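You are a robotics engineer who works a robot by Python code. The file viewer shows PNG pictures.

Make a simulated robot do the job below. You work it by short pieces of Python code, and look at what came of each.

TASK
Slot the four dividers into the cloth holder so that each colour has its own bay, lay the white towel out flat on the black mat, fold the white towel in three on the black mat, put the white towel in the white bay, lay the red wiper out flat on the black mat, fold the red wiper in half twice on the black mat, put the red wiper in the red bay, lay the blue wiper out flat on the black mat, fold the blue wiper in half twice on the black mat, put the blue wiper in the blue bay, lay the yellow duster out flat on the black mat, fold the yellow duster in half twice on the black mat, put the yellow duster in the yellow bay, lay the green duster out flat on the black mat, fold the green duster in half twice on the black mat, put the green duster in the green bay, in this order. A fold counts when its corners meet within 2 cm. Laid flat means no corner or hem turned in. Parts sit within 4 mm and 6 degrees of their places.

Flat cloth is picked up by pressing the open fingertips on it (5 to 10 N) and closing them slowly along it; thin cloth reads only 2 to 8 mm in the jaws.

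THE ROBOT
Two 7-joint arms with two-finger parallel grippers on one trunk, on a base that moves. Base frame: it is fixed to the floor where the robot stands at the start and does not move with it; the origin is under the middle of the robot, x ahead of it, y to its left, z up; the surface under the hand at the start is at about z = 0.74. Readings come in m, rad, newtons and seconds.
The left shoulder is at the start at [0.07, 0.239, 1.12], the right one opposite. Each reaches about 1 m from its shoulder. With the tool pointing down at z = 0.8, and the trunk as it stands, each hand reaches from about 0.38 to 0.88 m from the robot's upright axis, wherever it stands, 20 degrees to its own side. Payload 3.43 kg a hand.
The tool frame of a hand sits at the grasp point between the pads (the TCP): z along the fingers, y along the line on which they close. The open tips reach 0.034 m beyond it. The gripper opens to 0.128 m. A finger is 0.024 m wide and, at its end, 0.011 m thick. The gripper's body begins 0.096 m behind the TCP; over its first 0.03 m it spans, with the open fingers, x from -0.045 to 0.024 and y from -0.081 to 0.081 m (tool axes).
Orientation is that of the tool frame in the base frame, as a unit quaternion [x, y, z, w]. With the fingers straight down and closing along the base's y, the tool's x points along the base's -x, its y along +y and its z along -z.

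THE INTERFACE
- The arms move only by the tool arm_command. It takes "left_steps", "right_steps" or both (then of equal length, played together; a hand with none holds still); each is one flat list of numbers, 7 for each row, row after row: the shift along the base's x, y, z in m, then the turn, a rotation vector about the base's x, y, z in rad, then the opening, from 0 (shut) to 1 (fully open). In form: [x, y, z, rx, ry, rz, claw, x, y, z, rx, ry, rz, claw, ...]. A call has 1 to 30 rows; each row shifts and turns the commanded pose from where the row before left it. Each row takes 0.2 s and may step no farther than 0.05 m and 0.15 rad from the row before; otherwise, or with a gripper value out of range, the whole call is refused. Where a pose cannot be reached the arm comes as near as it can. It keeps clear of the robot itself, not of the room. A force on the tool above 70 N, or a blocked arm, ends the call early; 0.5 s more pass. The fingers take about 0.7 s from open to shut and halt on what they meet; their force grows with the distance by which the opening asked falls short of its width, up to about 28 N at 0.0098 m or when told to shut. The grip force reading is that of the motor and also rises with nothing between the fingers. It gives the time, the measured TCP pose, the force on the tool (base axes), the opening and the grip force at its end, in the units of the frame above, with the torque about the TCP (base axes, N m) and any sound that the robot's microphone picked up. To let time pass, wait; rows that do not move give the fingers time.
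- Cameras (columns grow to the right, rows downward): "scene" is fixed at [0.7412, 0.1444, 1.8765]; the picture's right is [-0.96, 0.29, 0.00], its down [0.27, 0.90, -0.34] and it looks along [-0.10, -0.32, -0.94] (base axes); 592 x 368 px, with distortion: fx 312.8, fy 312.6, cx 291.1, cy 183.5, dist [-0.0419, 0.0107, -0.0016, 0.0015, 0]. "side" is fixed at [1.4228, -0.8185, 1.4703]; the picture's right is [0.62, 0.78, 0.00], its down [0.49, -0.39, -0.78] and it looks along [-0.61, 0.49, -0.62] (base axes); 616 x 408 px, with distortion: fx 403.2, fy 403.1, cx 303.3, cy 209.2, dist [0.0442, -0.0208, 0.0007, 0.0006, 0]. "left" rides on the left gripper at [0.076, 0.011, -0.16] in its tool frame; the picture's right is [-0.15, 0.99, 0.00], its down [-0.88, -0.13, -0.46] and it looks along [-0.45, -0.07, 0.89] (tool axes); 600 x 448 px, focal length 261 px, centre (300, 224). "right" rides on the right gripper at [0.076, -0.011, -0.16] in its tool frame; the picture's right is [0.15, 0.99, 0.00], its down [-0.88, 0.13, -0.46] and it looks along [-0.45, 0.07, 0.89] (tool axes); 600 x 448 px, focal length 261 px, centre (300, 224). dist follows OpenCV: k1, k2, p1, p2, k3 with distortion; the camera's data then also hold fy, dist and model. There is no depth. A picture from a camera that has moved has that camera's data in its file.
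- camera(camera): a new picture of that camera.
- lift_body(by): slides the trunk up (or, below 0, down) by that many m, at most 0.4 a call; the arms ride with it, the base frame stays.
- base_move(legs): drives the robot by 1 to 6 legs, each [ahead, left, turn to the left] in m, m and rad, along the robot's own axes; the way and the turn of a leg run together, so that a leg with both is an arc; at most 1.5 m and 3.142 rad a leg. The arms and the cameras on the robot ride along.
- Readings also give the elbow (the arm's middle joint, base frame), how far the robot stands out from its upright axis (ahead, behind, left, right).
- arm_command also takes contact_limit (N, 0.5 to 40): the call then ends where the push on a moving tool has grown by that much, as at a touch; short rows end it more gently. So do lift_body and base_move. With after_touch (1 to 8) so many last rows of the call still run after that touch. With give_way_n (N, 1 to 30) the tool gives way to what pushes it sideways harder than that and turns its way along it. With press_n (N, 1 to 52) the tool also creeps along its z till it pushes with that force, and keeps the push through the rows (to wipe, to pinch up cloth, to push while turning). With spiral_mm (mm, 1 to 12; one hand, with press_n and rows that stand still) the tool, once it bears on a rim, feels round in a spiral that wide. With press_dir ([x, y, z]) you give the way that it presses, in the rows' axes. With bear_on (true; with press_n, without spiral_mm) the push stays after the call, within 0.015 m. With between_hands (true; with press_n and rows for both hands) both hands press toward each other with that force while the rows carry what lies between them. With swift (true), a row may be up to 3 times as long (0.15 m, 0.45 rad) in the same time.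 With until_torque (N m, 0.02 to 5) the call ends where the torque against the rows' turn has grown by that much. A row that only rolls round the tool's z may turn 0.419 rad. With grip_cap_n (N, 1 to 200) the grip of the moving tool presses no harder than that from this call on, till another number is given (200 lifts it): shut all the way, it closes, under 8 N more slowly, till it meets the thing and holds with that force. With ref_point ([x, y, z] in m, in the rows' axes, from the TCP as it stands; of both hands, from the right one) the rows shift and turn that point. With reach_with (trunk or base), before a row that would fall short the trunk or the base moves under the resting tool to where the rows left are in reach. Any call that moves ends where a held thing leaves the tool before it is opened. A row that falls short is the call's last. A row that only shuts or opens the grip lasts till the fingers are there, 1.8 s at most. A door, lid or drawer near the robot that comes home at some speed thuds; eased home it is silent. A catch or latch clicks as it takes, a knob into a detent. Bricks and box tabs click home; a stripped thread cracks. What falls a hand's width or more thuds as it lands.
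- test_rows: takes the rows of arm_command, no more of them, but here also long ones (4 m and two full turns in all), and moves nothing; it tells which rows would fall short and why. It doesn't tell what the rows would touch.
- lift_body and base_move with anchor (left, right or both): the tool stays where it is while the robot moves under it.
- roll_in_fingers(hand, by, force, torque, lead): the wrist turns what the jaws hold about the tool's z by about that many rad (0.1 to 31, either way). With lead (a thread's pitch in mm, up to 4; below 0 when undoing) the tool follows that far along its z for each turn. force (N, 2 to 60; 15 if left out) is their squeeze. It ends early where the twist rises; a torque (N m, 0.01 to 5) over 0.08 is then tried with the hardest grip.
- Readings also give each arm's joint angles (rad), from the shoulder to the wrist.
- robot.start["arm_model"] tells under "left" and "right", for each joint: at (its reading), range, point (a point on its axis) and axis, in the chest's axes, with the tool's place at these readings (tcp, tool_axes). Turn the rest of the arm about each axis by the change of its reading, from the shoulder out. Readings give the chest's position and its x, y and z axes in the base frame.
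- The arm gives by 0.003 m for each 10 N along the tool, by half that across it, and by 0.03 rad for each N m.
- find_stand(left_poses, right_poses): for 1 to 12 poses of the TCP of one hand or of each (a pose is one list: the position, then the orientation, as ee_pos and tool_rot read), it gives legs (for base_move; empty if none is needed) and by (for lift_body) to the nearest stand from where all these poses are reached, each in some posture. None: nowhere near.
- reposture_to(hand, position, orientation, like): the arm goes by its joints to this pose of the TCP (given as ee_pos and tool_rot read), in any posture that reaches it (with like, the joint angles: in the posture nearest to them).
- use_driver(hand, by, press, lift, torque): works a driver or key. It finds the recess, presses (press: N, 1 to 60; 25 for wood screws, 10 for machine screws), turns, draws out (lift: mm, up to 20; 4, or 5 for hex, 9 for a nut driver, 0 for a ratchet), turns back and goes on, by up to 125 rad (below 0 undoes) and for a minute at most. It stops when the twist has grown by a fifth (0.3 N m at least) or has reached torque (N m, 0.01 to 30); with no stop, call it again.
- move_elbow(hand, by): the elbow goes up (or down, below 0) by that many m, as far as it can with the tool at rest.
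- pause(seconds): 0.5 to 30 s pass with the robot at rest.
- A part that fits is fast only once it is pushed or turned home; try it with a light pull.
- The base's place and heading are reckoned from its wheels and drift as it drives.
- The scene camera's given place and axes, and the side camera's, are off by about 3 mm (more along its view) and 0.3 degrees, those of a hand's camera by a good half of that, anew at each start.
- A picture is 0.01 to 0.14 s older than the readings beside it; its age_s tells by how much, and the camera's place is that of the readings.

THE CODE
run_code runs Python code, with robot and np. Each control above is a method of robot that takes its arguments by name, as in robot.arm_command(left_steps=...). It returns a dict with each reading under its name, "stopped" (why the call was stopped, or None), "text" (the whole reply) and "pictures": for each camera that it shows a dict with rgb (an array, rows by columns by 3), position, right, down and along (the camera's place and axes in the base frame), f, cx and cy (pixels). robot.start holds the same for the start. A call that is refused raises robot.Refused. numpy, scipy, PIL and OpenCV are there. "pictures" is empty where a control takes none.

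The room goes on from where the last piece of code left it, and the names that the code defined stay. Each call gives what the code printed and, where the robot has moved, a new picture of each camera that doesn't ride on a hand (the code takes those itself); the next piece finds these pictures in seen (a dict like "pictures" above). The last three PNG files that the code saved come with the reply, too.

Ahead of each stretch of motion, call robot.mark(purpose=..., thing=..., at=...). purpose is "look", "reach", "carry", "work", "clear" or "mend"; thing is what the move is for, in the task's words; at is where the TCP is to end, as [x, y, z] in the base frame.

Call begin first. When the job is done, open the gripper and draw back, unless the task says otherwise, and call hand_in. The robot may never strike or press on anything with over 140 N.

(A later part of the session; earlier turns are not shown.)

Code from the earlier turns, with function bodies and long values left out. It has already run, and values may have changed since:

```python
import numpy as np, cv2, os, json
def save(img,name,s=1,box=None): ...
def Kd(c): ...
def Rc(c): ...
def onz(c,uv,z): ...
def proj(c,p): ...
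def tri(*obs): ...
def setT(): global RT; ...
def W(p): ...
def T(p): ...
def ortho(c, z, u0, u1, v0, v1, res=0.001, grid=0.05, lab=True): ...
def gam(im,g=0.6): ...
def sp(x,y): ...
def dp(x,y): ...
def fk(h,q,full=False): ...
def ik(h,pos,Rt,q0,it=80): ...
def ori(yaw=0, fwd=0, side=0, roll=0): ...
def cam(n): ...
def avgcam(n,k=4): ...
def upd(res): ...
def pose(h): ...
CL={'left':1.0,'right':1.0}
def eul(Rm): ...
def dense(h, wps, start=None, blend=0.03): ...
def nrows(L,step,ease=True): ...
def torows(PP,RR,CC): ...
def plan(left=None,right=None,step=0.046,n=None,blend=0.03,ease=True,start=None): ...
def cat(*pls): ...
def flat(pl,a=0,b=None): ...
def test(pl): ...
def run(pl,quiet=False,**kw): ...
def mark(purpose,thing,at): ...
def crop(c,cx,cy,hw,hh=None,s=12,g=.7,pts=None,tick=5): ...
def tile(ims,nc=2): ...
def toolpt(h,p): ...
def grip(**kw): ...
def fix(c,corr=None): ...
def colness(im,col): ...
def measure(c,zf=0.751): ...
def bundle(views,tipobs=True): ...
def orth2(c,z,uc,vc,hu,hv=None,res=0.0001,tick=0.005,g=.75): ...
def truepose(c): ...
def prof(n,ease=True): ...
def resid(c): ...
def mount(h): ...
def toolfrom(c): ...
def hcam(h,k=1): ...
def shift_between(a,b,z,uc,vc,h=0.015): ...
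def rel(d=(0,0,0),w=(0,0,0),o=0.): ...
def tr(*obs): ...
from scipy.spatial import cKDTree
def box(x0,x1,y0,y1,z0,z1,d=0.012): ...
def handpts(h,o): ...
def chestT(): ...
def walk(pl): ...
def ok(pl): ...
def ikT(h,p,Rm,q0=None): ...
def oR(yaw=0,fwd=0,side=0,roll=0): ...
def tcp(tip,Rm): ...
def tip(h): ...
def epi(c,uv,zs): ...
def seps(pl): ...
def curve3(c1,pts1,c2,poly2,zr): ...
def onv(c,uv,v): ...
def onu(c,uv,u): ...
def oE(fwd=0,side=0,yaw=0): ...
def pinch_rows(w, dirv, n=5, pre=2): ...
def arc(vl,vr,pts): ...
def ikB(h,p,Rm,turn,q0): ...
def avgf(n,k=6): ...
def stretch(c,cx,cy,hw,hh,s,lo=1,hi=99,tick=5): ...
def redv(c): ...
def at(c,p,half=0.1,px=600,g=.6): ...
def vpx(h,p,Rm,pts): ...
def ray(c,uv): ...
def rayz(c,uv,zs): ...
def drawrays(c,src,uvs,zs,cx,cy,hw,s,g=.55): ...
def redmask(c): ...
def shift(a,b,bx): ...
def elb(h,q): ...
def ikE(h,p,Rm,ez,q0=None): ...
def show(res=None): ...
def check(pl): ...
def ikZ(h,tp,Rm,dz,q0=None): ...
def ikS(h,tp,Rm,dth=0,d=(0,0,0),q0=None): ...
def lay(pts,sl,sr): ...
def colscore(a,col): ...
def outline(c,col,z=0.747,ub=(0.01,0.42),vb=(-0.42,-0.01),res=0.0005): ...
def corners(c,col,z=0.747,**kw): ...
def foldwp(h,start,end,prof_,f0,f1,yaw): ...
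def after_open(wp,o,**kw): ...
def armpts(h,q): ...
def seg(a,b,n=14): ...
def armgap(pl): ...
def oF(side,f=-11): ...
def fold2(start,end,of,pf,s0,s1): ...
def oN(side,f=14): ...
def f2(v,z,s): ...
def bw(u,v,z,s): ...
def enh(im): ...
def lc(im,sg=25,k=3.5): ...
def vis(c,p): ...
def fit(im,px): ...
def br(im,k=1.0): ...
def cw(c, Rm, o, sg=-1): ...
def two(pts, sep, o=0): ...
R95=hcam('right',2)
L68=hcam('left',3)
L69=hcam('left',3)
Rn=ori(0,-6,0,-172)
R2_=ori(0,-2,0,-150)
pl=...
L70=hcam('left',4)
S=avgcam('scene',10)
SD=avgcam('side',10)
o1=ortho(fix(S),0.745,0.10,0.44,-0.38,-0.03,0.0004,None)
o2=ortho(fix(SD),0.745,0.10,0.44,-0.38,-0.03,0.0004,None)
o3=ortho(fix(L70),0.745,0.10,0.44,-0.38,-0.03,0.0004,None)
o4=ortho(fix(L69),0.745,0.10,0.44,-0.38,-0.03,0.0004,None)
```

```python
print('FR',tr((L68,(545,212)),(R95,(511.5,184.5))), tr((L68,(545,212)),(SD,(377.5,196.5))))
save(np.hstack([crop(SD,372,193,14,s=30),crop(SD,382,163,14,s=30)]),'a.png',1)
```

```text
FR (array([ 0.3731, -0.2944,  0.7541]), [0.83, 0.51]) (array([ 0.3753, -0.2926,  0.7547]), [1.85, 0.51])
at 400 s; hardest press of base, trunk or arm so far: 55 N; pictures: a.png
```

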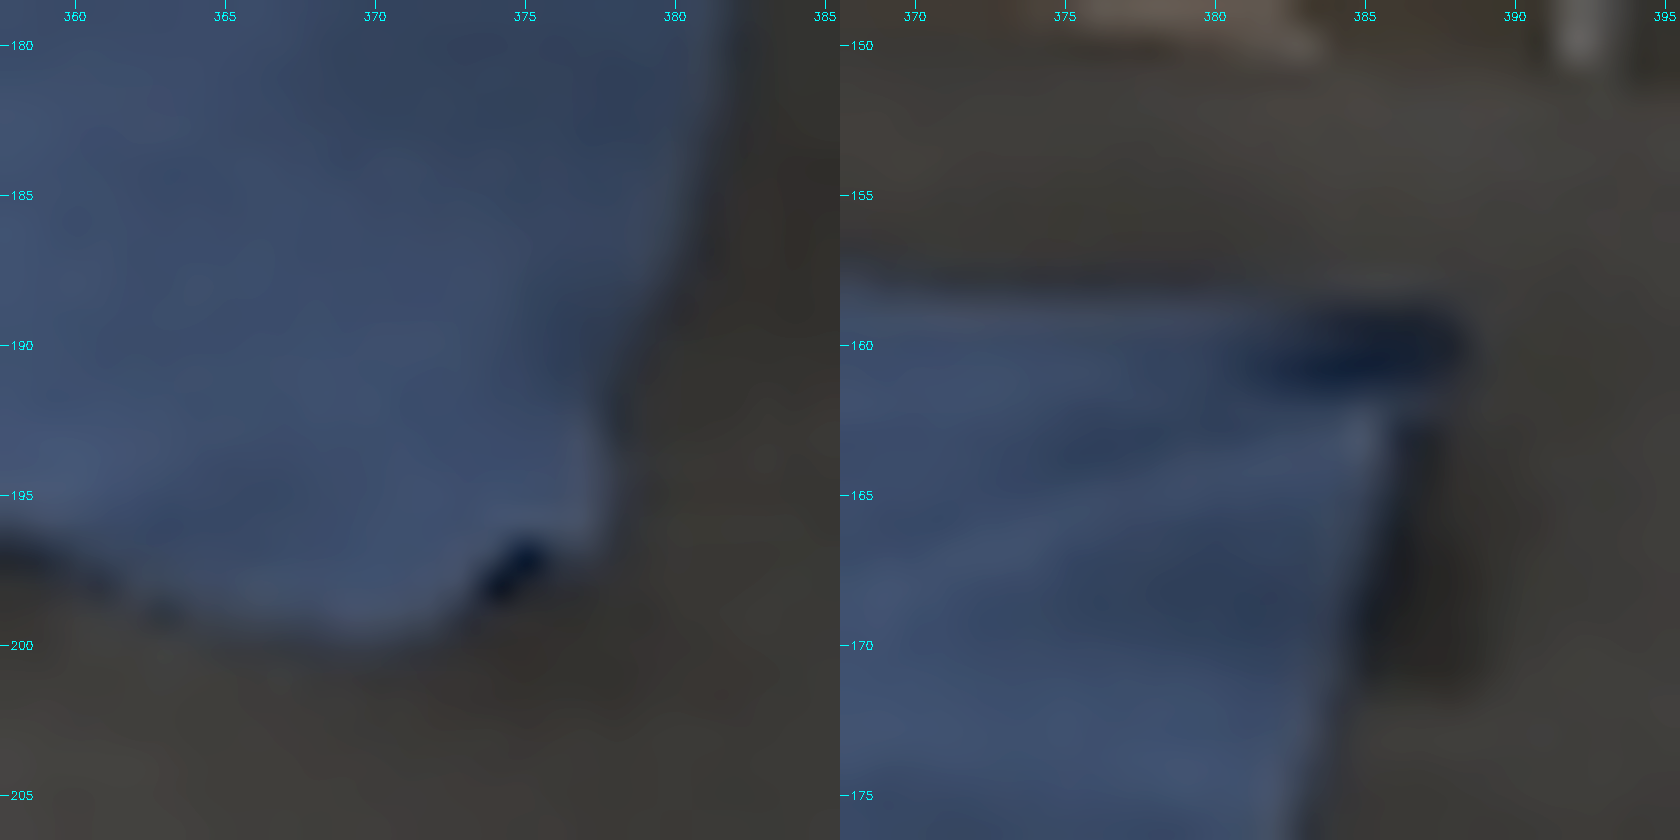

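```python
Ra=oR(6,0,-1)
mark('clear','blue wiper',(0.1575,-0.0885,0.782))
run(plan(right=[(tcp((0.156,-0.0875,0.749),Ra),Ra,0)],n=2),quiet=True)
Rr=ori(0,0,0,-125); Rl=ori(0,0,0,-115)
wr=[(tcp((0.155,-0.085,0.775),Ra),Ra,0.018),(tcp((0.24,-0.19,0.80),ori(0,0,0,-150)),ori(0,0,0,-150),0.008),(tcp((0.350,-0.268,0.775),Rr),Rr,0),(tcp((0.354,-0.272,0.748),Rr),Rr,0)]
wl=[(tcp((0.365,-0.085,0.79),ori(0,0,0,-125)),ori(0,0,0,-125),0.005),(tcp((0.356,-0.094,0.772),Rl),Rl,0),(tcp((0.356,-0.094,0.747),Rl),Rl,0)]
CLs=dict(CL); CL['right']=0.016/0.128
pl=plan(left=wl,right=wr,step=0.04,blend=0.015); CL.update(CLs)
pl=cat({'right':[rel(o=0.016)],'left':[rel(o=0.034)]},pl)
print(armgap(pl)); good=ok(pl)
```

```text
[0.191 0.191 0.185 0.182 0.179 0.176 0.168 0.158 0.158 0.167 0.176 0.178]
hands apart (0.007, 8) max u {'left': 0.498, 'right': 0.439} body z {'left': 0.877, 'right': 0.878} finger z {'left': 0.747, 'right': 0.748}
 | right elbow z>=1.06 margin (0.35, 2) q [ 1.49  0.27 -1.67  1.38 -1.63  1.43  0.15] | left elbow z>=1.08 margin (0.52, 6) q [ 1.52  0.47 -1.73  1.49  1.54 -1.39 -0.98]
rows 11 | every row is in reach
at 401 s; hardest press of base, trunk or arm so far: 55 N; pictures: scene, side
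```

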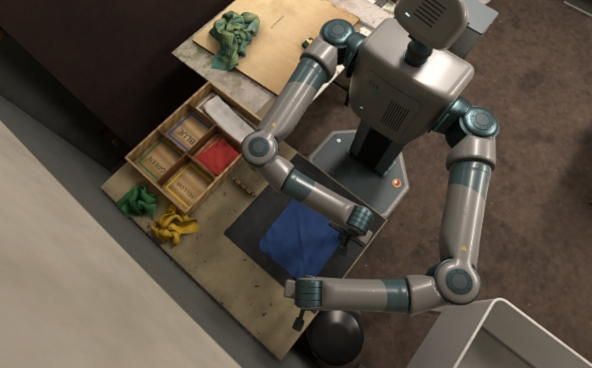

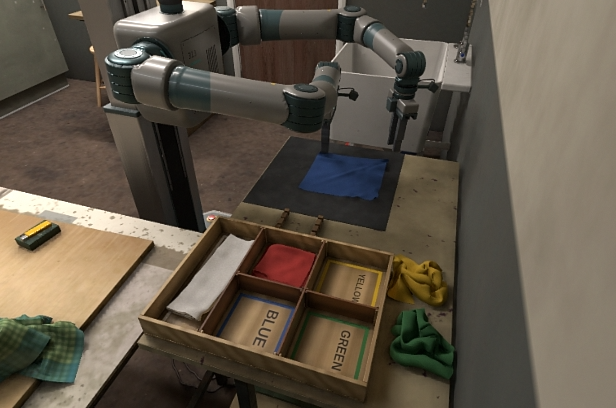

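```python
Rr=oE(0,10,0); Rl=oE(0,-10,0)
wr=[(tcp((0.155,-0.085,0.775),Ra),Ra,0.018),(tcp((0.22,-0.215,0.80),ori(0,0,8,-135)),ori(0,0,8,-135),0.008),(tcp((0.350,-0.266,0.775),Rr),Rr,0),(tcp((0.355,-0.266,0.750),Rr),Rr,0)]
wl=[(tcp((0.365,-0.085,0.79),ori(0,0,-8,-110)),ori(0,0,-8,-110),0.005),(tcp((0.357,-0.098,0.772),Rl),Rl,0),(tcp((0.357,-0.098,0.749),Rl),Rl,0)]
CLs=dict(CL); CL['right']=0.016/0.128
pl=plan(left=wl,right=wr,step=0.04,blend=0.015); CL.update(CLs)
pl=cat({'right':[rel(o=0.016)],'left':[rel(o=0.034)]},pl)
print(armgap(pl)); good=ok(pl)
w=walk(pl); 
def gapmin(pl):
    w=walk(pl); d=[]
    for i in range(len(w['left'])):
        A={}
        for h in w:
            p,Rm,o=w[h][i]; f,b=handpts(h,o); A[h]=p+np.r_[f,b]@Rm.T
        d.append(cKDTree(A['left']).query(A['right'])[0].min())
    return min(d)
if good and gapmin(pl)>0.03:
    mark('work','blue wiper',(0.356,-0.182,0.783))
    run(pl)
    print(tip('left'),tip('right'))
```

```text
[0.191 0.191 0.187 0.193 0.205 0.216 0.218 0.222 0.228 0.228 0.223 0.219 0.217 0.217 0.218 0.223 0.225 0.225]
hands apart (0.052, 4) max u {'left': 0.498, 'right': 0.438} body z {'left': 0.872, 'right': 0.87} finger z {'left': 0.747, 'right': 0.748}
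 | right elbow z>=1.05 margin (0.35, 2) q [ 1.45  0.35 -1.61  1.43 -1.58  1.32 -0.51] | left elbow z>=1.07 margin (0.52, 6) q [ 1.49  0.56 -1.67  1.51  1.61 -1.28 -0.63]
rows 17 | every row is in reach
t 406.2 stopped None
left [ 0.3563 -0.0919  0.7821] ZYX [-89.89  -9.86  -0.43] F [-0.4  0.4  0.2] M [ 0.03 -0.02 -0.01] open 0.0001 gf 21.6 q [ 1.49  0.56 -1.67  1.53  1.61 -1.28 -0.61]
right [ 0.3541 -0.2728  0.7809] ZYX [-90.09  10.21  -0.16] F [ 0.3 -0.2 -0.6] M [-0.01 -0.03  0.  ] open 0.0001 gf 21.7 q [ 1.45  0.36 -1.61  1.45 -1.59  1.32 -0.5 ]
  >> left joints allow a turn about the tool's z of: [2.269, -3.665]
  >> right joints allow a turn about the tool's z of: [3.491, -2.443]
  >> hardest press of base, trunk or arm so far: 55 N
  >> stops so far: 1
elbows [0.139 0.205 1.07 ] [ 0.168 -0.597  1.054]
[ 0.356  -0.0977  0.7486] [ 0.354  -0.2668  0.7474]
at 406 s; hardest press of base, trunk or arm so far: 55 N; pictures: scene, side
```

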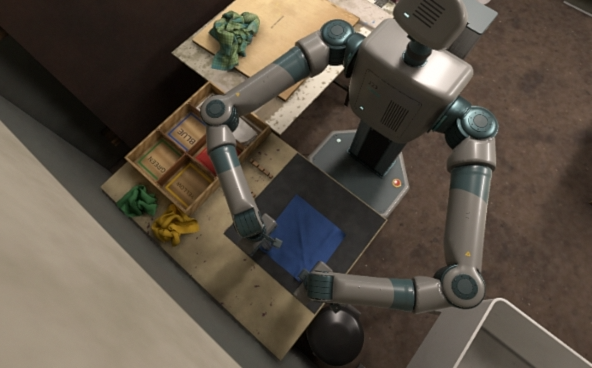

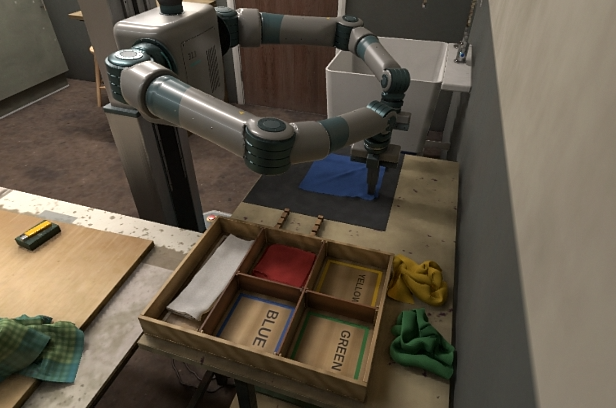

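```python
rl=[rel((0,0,-0.0015),o=0)]*2+[rel(o=0)]+[rel((0.0022,0.0033,0),o=0)]*4+[rel(o=0)]
rr=[rel((0,0,-0.001),o=0)]*2+[rel(o=0)]+[rel((0.0025,-0.0045,0),o=0)]*4+[rel(o=0)]
mark('work','blue wiper',(0.365,-0.182,0.779))
r=run({'left':rl,'right':rr},press_n=3,press_dir=[0,0,-1]); print(tip('left'),tip('right'))
tl,tr_=tip('left'),tip('right')
Rn=oE(2,0,0)
wl=[(tcp(tl+[0,0.002,0.025],Rl),Rl,0),(tcp((0.27,-0.085,0.81),oE(2,-5,0)),oE(2,-5,0),0.02),(tcp((0.15,-0.100,0.80),Rn),Rn,0.030)]
wr=[(tcp(tr_+[0,-0.002,0.025],Rr),Rr,0),(tcp((0.27,-0.30,0.81),oE(2,5,0)),oE(2,5,0),0.02),(tcp((0.15,-0.303,0.80),Rn),Rn,0.030)]
pl=plan(left=wl,right=wr,step=0.04,blend=0.015)
if ok(pl):
    mark('reach','blue wiper',(0.149,-0.2,0.834))
    run(pl)
L71=hcam('left',3); R101=hcam('right',3); S=avgcam('scene',8); SD=avgcam('side',8)
def four(cs,z=0.745,box=(0.10,0.44,-0.38,-0.03),res=0.0004):
    o=[ortho(fix(c),z,*box,res,None) for c in cs]
    return gam(np.vstack([np.hstack(o[:2]),np.hstack(o[2:])]),0.7)
save(four([S,SD,L71,R101]),'c.png',1)
```

```text
t 408.3 stopped None
left [ 0.3643 -0.0808  0.7783] ZYX [-89.95 -10.23  -0.36] F [-2.8 -3.8  3.8] M [-0.08  0.08 -0.01] open 0.0001 gf 22.5 q [ 1.48  0.57 -1.66  1.49  1.62 -1.28 -0.66]
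right [ 0.366  -0.2909  0.7796] ZYX [-89.99  10.21  -0.16] F [-0.4  2.5  2.4] M [0.04 0.02 0.  ] open 0.0001 gf 22.0 q [ 1.45  0.38 -1.61  1.42 -1.58  1.32 -0.55]
  >> left joints allow a turn about the tool's z of: [2.269, -3.665]
  >> right joints allow a turn about the tool's z of: [3.491, -2.443]
  >> hardest press of base, trunk or arm so far: 55 N
  >> stops so far: 1
elbows [0.137 0.207 1.066] [ 0.162 -0.606  1.053]
[ 0.3641 -0.0868  0.7448] [ 0.3659 -0.2849  0.7461]
hands apart (0.05, 8) max u {'left': 0.448, 'right': 0.449} body z {'left': 0.867, 'right': 0.866} finger z {'left': 0.743, 'right': 0.744}
 | left elbow z>=1.06 margin (0.26, 4) q [ 1.62  0.64 -1.74  2.25  1.48 -1.44  0.05] | right elbow z>=1.05 margin (0.34, 4) q [ 1.58  0.47 -1.68  2.18 -1.66  1.49  0.14]
rows 8 | every row is in reach
t 410.8 stopped None
left [ 0.1499 -0.0991  0.8318] ZYX [-90.01   0.52   1.93] F [ 0.2 -0.1  0.4] M [-0.02  0.    0.  ] open 0.0299 gf 0.0 q [ 1.62  0.64 -1.72  2.27  1.48 -1.46  0.07]
right [ 0.1476 -0.3028  0.8336] ZYX [-90.02   0.07   2.31] F [ 0.9 -0.7 -0.4] M [ 0.03 -0.02  0.01] open 0.0303 gf 0.0 q [ 1.58  0.47 -1.67  2.2  -1.67  1.5   0.16]
  >> left joints allow a turn about the tool's z of: [2.967, -2.967]
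  >> right joints allow a turn about the tool's z of: [2.793, -3.142]
  >> hardest press of base, trunk or arm so far: 55 N
  >> stops so far: 1
elbows [0.125 0.233 1.113] [ 0.154 -0.64   1.095]
at 411 s; hardest press of base, trunk or arm so far: 55 N; pictures: scene, side, c.png
```

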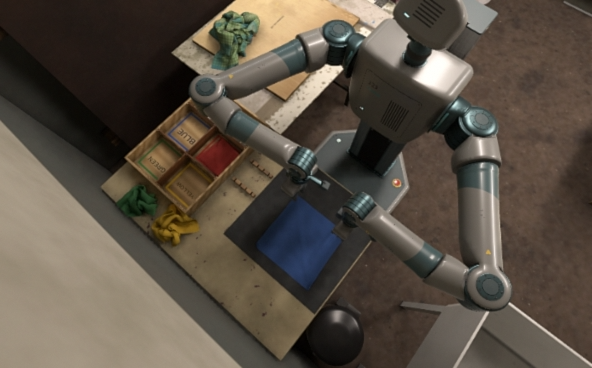

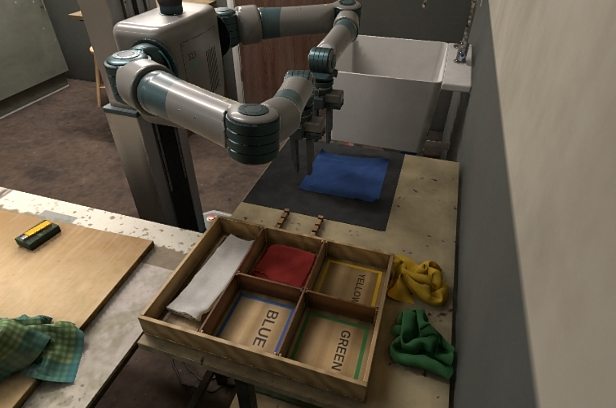

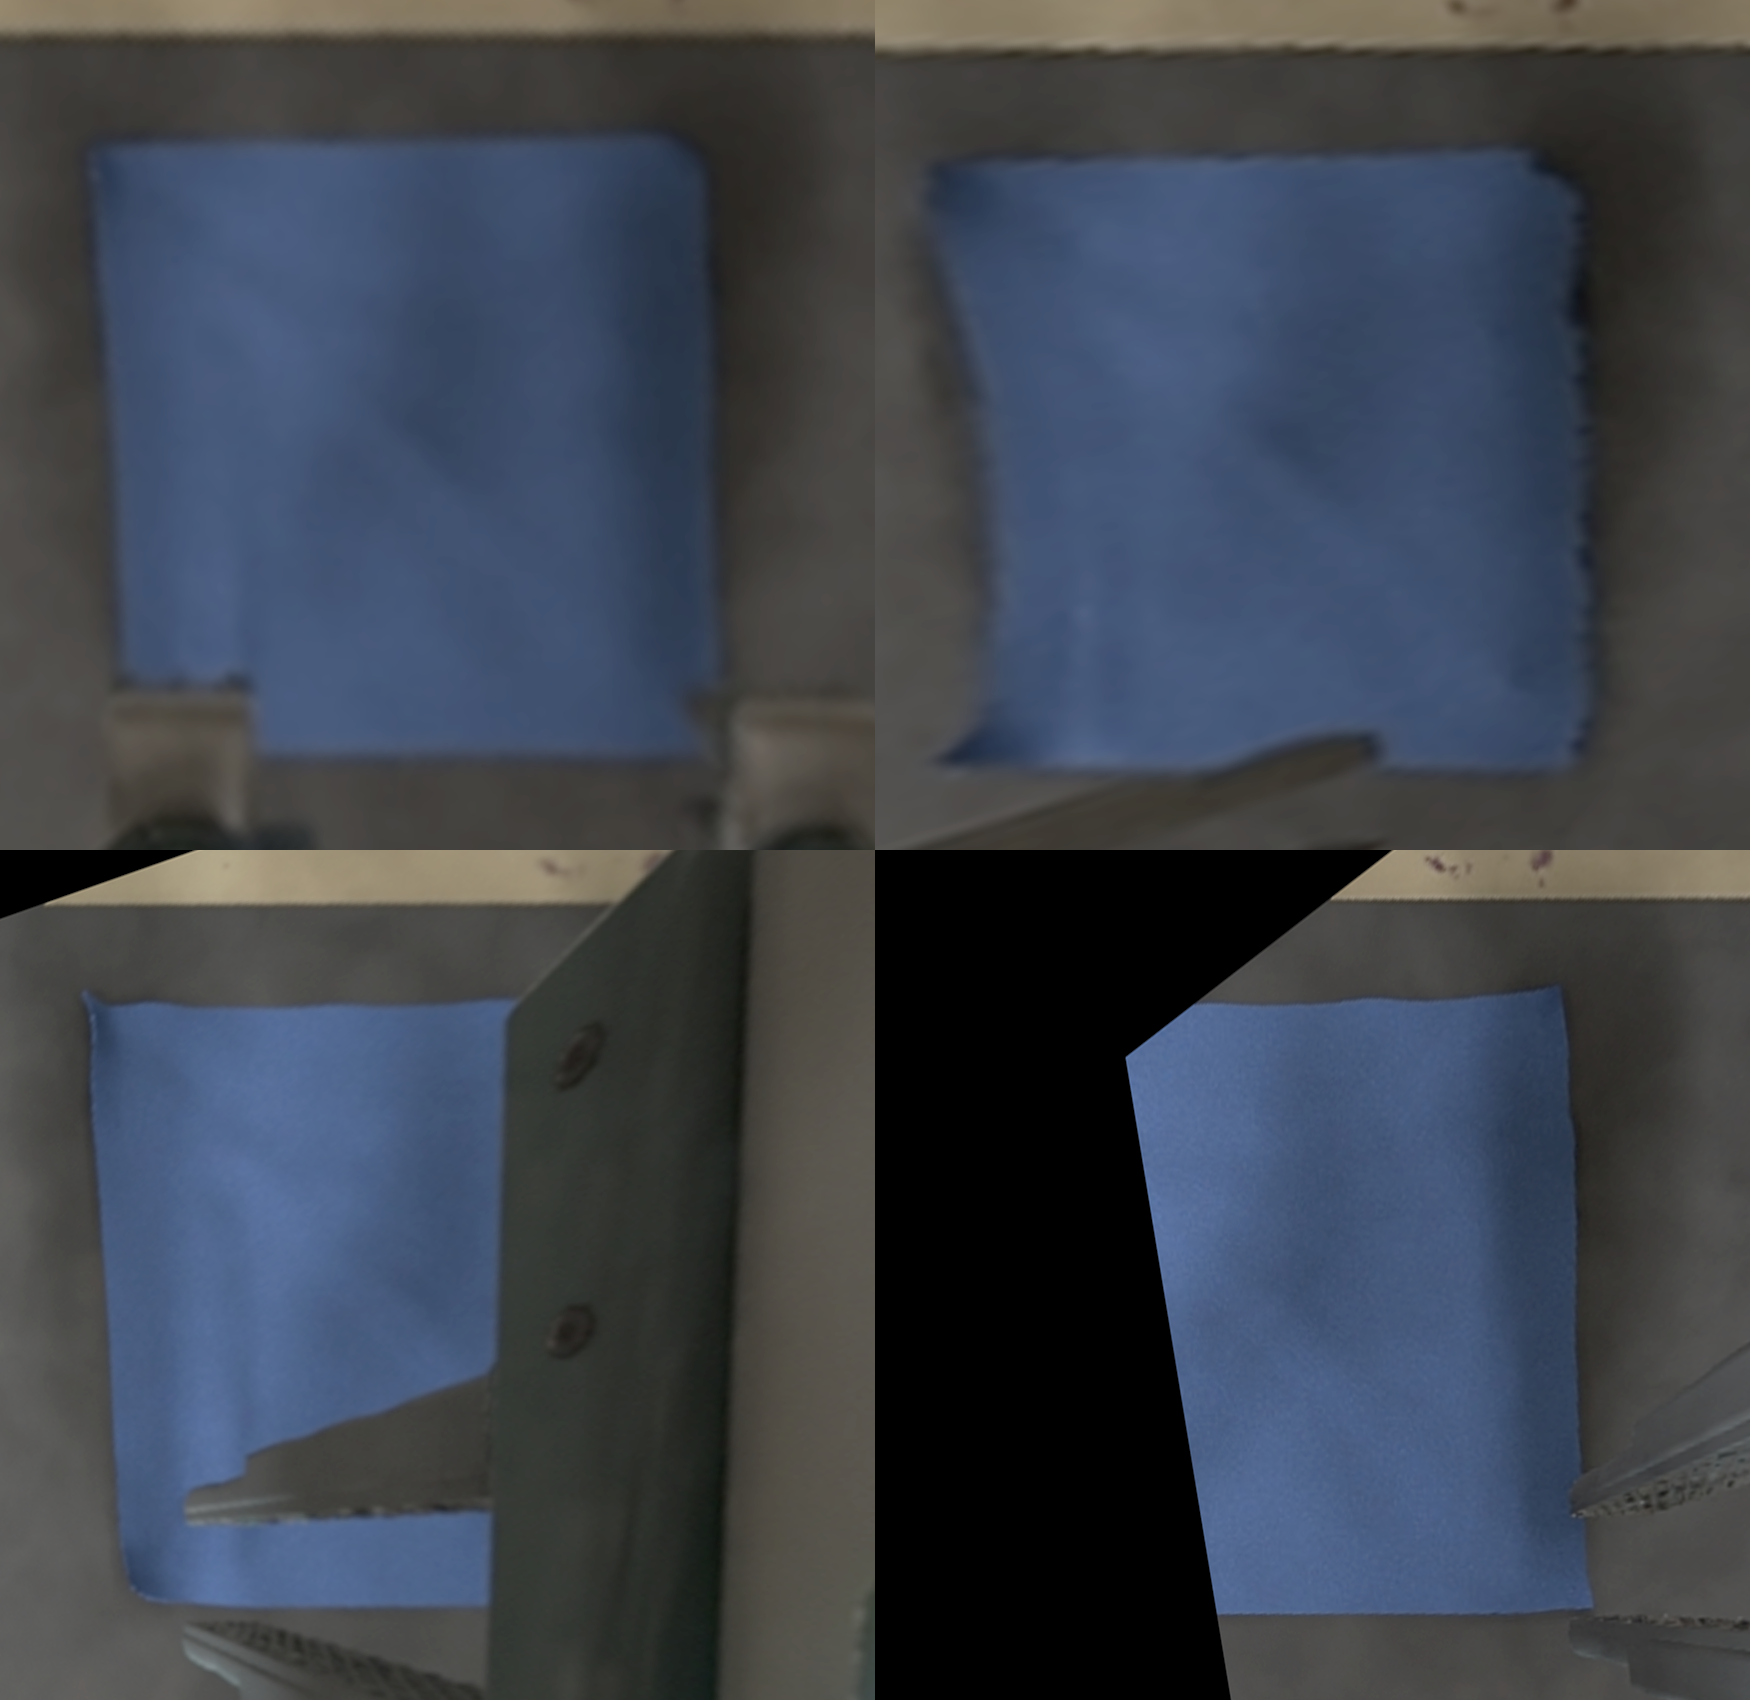

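```python
upd(robot.pause(seconds=0.8))
for c in (S,SD,L71,R101): print(corners(c,'blue',0.745))
save(np.hstack([crop(L71,305,185,40,s=10),crop(R101,305,190,40,s=10)]),'a.png',1)
```

```text
{'NL': array([ 0.17  , -0.0825]), 'NR': array([ 0.14 , -0.306]), 'FL': array([ 0.3795, -0.0695]), 'FR': array([ 0.3795, -0.302 ])}
{'NL': array([ 0.1375, -0.065 ]), 'NR': array([ 0.1355, -0.3065]), 'FL': array([ 0.371, -0.059]), 'FR': array([ 0.3645, -0.304 ])}
{'NL': array([ 0.145, -0.083]), 'NR': array([ 0.138 , -0.2235]), 'FL': array([ 0.382, -0.064]), 'FR': array([ 0.379, -0.235])}
{'NL': array([ 0.135 , -0.1665]), 'NR': array([ 0.1375, -0.3165]), 'FL': array([ 0.3595, -0.1325]), 'FR': array([ 0.384 , -0.3025])}
at 412 s; hardest press of base, trunk or arm so far: 55 N; pictures: scene, side, a.png
```

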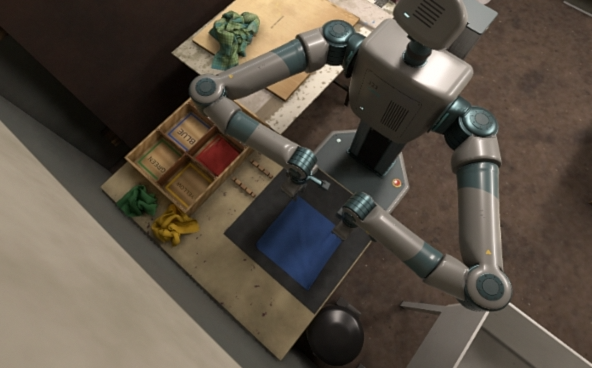

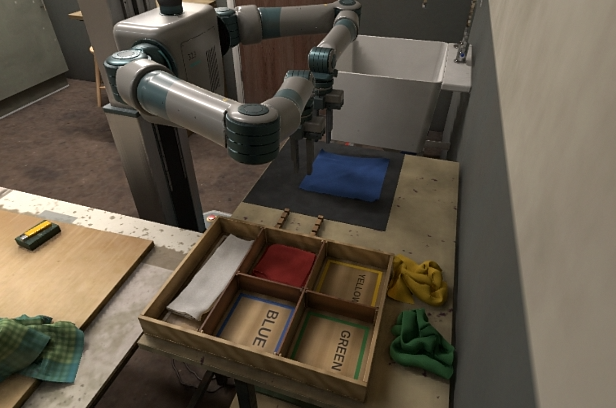

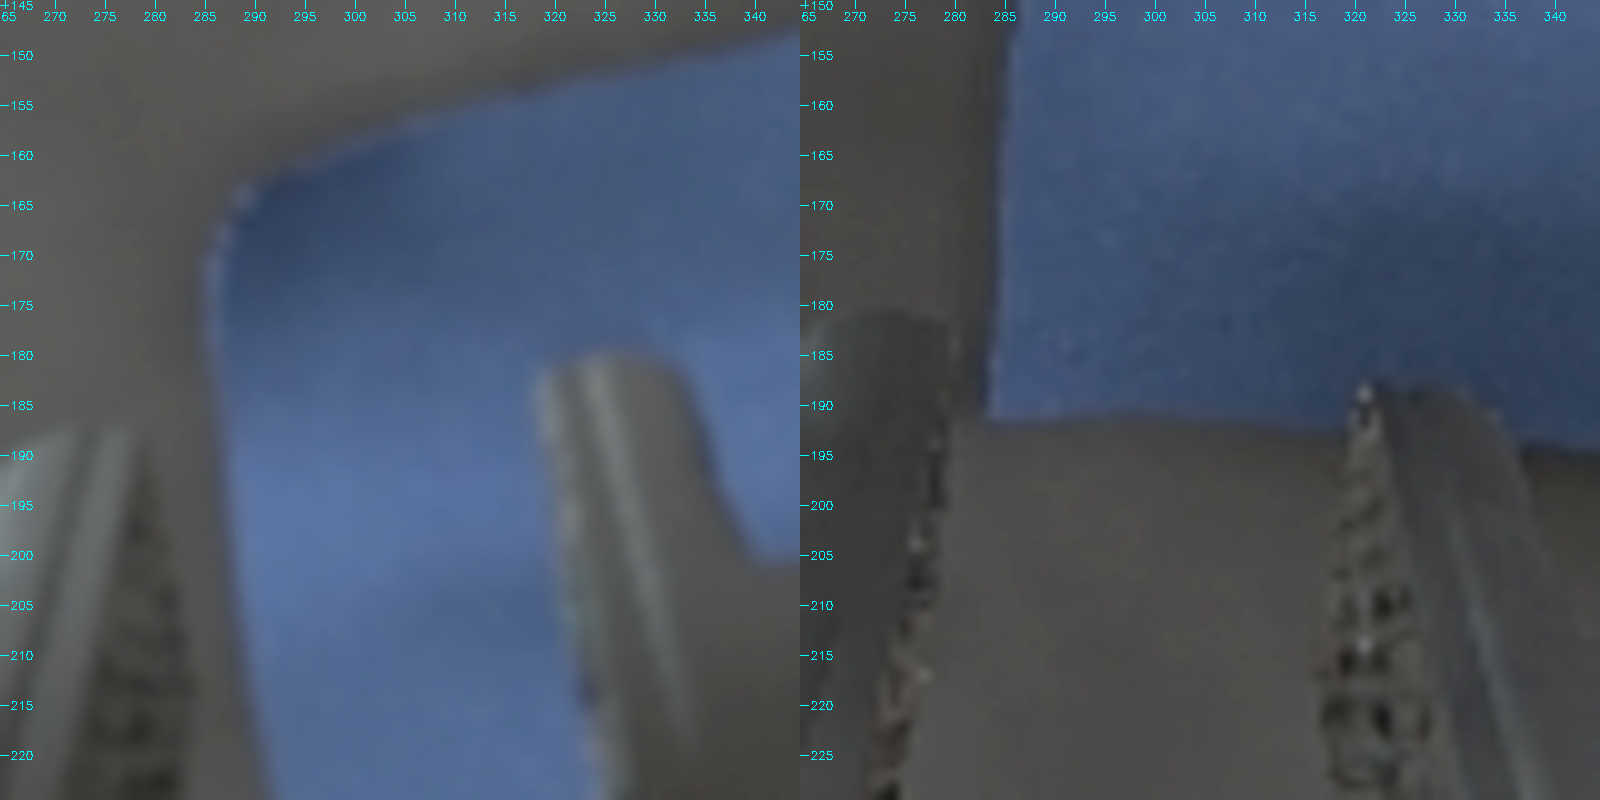

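```python
print([T(onz(fix(L71),uv,0.745)) for uv in ((286,182),(287.5,200),(290,220),(310,156),(330,151))],[T(onz(fix(R101),uv,0.745)) for uv in ((283.5,191.5),(284.5,165),(316,192.5))])
Rn=oE(1.0,0,0)
gl=np.array([0.1495,-0.0955]); gr=np.array([0.147,-0.302])
pl=plan(left=[(tcp((*gl,0.765),Rn),Rn,0.030),(tcp((*gl,0.7465),Rn),Rn,0.030)],right=[(tcp((*gr,0.765),Rn),Rn,0.030),(tcp((*gr,0.7465),Rn),Rn,0.030)],step=0.018,blend=0.005)
if ok(pl):
    mark('reach','blue wiper',(0.148,-0.2,0.777))
    run(pl,quiet=True)
    r=run({'left':[rel(o=0.030)]*3,'right':[rel(o=0.030)]*3},press_n=6.5); print(tip('left'),tip('right'))
L72=hcam('left',3); R102=hcam('right',3)
save(np.hstack([crop(L72,300,195,40,s=10),crop(R102,300,195,40,s=10)]),'a.png',1)
```

```text
[array([ 0.1392, -0.0996,  0.745 ]), array([ 0.1375, -0.1184,  0.745 ]), array([ 0.1363, -0.1408,  0.745 ]), array([ 0.1657, -0.0783,  0.745 ]), array([ 0.1847, -0.0766,  0.745 ])] [array([ 0.1373, -0.3172,  0.745 ]), array([ 0.135 , -0.2906,  0.745 ]), array([ 0.1697, -0.3138,  0.745 ])]
hands apart (0.048, 0) max u {'left': 0.23, 'right': 0.228} body z {'left': 0.875, 'right': 0.875} finger z {'left': 0.746, 'right': 0.746}
 | left elbow z>=1.08 margin (0.27, 4) q [ 1.52  0.65 -1.78  2.22  1.38 -1.41  0.03] | right elbow z>=1.06 margin (0.33, 4) q [ 1.49  0.46 -1.73  2.15 -1.76  1.45  0.13]
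rows 3 | every row is in reach
t 413.6 stopped None
left [ 0.1478 -0.095   0.7768] ZYX [-90.12  -0.01   1.18] F [-0.9  1.   5.4] M [ 0.07 -0.08  0.01] open 0.0299 gf 0.0 q [ 1.53  0.64 -1.79  2.24  1.36 -1.4   0.05]
right [ 0.1449 -0.3018  0.777 ] ZYX [-90.02   0.04   1.28] F [-1.6 -1.1  7.8] M [-0.05 -0.11 -0.06] open 0.0301 gf 0.1 q [ 1.49  0.46 -1.74  2.16 -1.77  1.45  0.15]
  >> left joints allow a turn about the tool's z of: [3.142, -2.967]
  >> right joints allow a turn about the tool's z of: [2.967, -3.142]
  >> hardest press of base, trunk or arm so far: 55 N
  >> stops so far: 1
elbows [0.123 0.236 1.077] [ 0.154 -0.634  1.061]
[ 0.1485 -0.0951  0.7428] [ 0.1457 -0.3018  0.743 ]
at 414 s; hardest press of base, trunk or arm so far: 55 N; pictures: scene, side, a.png
```

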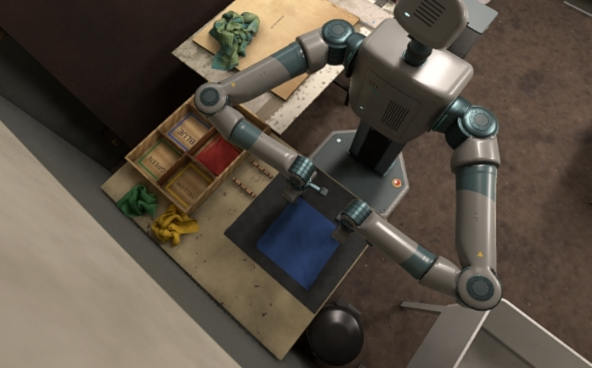

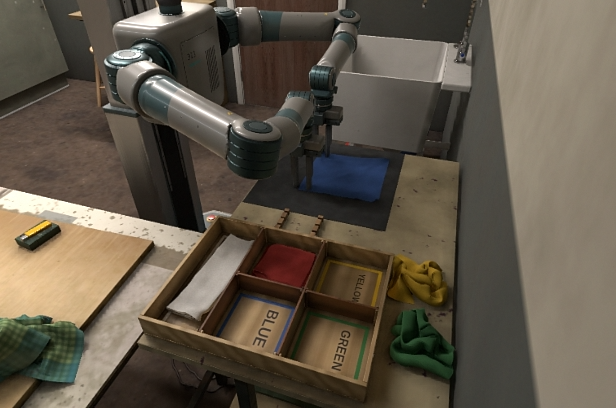

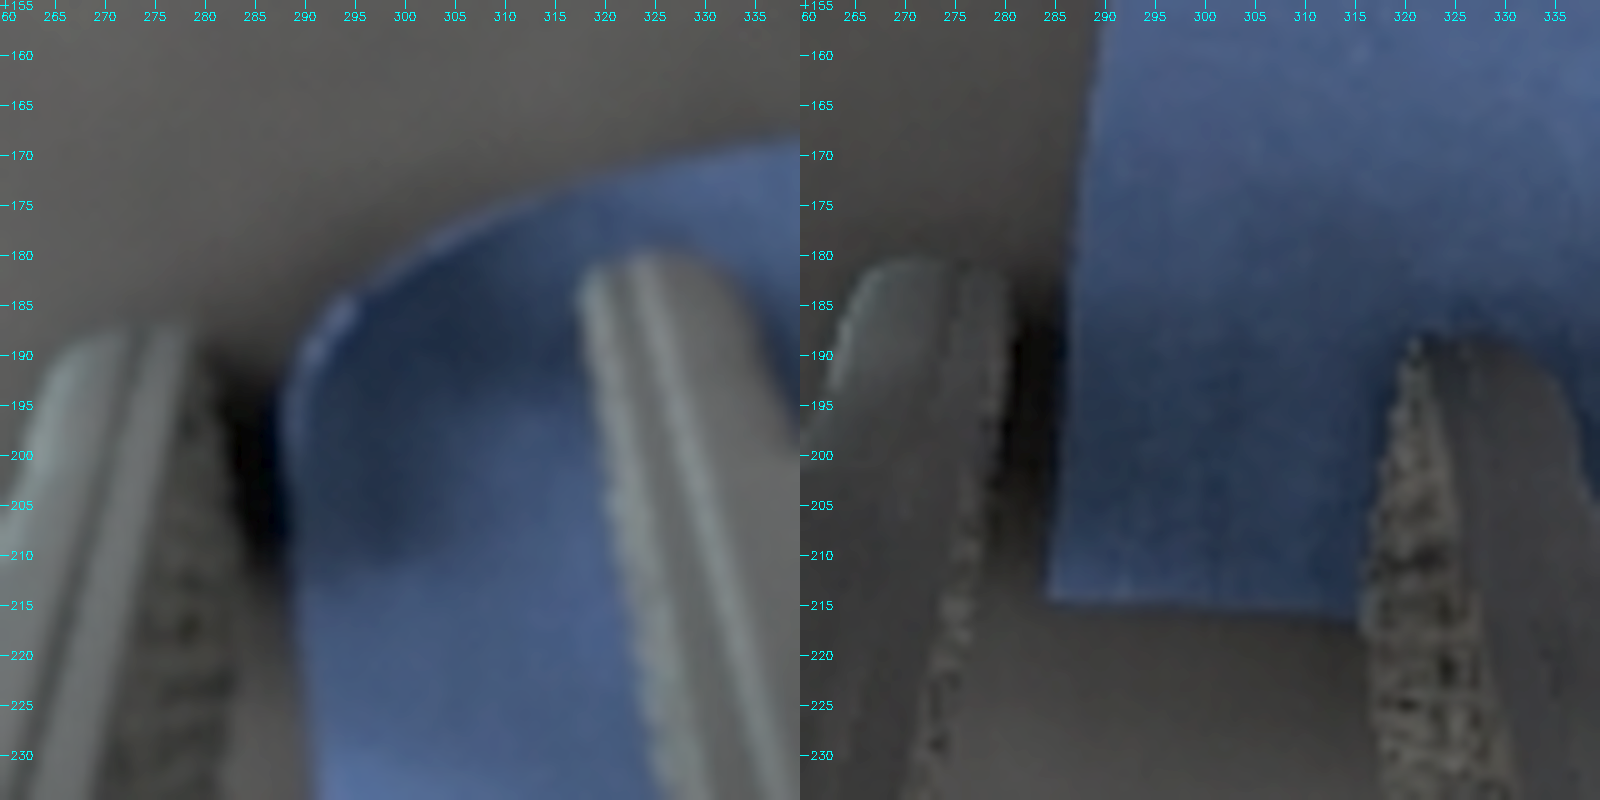

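```python
mark('work','blue wiper',(0.126,-0.088,0.777))
t0_=tip('left'); Rn=oE(-2,0,0)
pl=plan(left=[(tcp(t0_+[0,0,0.014],Rn),Rn,0.030),(tcp(t0_+[-0.013,0.001,0.017],Rn),Rn,0.030),(tcp(t0_+[-0.022,0.007,0.003],Rn),Rn,0.030)],n=6,blend=0.004)
pl['right']=[rel((0,0,0.008),o=0.030)]*3+[rel(o=0.030)]*3
run(pl,quiet=True)
r=run({'left':[rel(o=0.030)]*4},press_n=6)
Rn=oE(1,0,0)
t1=tip('left')
pl=plan(left=[(tcp(t1+[0,0,0.016],Rn),Rn,0.030),(tcp((0.147,-0.0955,0.768),Rn),Rn,0.030)],n=4,blend=0.006)
mark('clear','blue wiper',(0.146,-0.0955,0.802))
run(pl,quiet=True); upd(robot.pause(seconds=0.8))
L73=hcam('left',3); R103=hcam('right',3); SD=avgcam('side',8); S=avgcam('scene',8)
save(np.hstack([crop(L73,300,195,40,s=10),crop(R103,300,195,40,s=10)]),'a.png',1)
save(four([S,SD,L73,R103]),'c.png',1)
```

```text
t 416.4 stopped None
left [ 0.1285 -0.0899  0.7788] ZYX [-90.11  -0.21  -1.84] F [ 0.8 -1.1  5.2] M [-0.01 -0.15 -0.04] open 0.03 gf 0.2 q [ 1.52  0.67 -1.79  2.26  1.41 -1.4   0.05]
right [ 0.1457 -0.3013  0.7973] ZYX [-90.02  -0.02   1.18] F [ 0.7 -0.1 -0.2] M [ 0.02 -0.01  0.01] open 0.0302 gf 0.0 q [ 1.52  0.46 -1.71  2.17 -1.73  1.47  0.15]
  >> left joints allow a turn about the tool's z of: [2.967, -2.967]
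  >> hardest press of base, trunk or arm so far: 55 N
  >> stops so far: 1
elbows [0.117 0.242 1.077] [ 0.155 -0.638  1.074]
at 418 s; hardest press of base, trunk or arm so far: 55 N; pictures: scene, side, a.png, c.png
```

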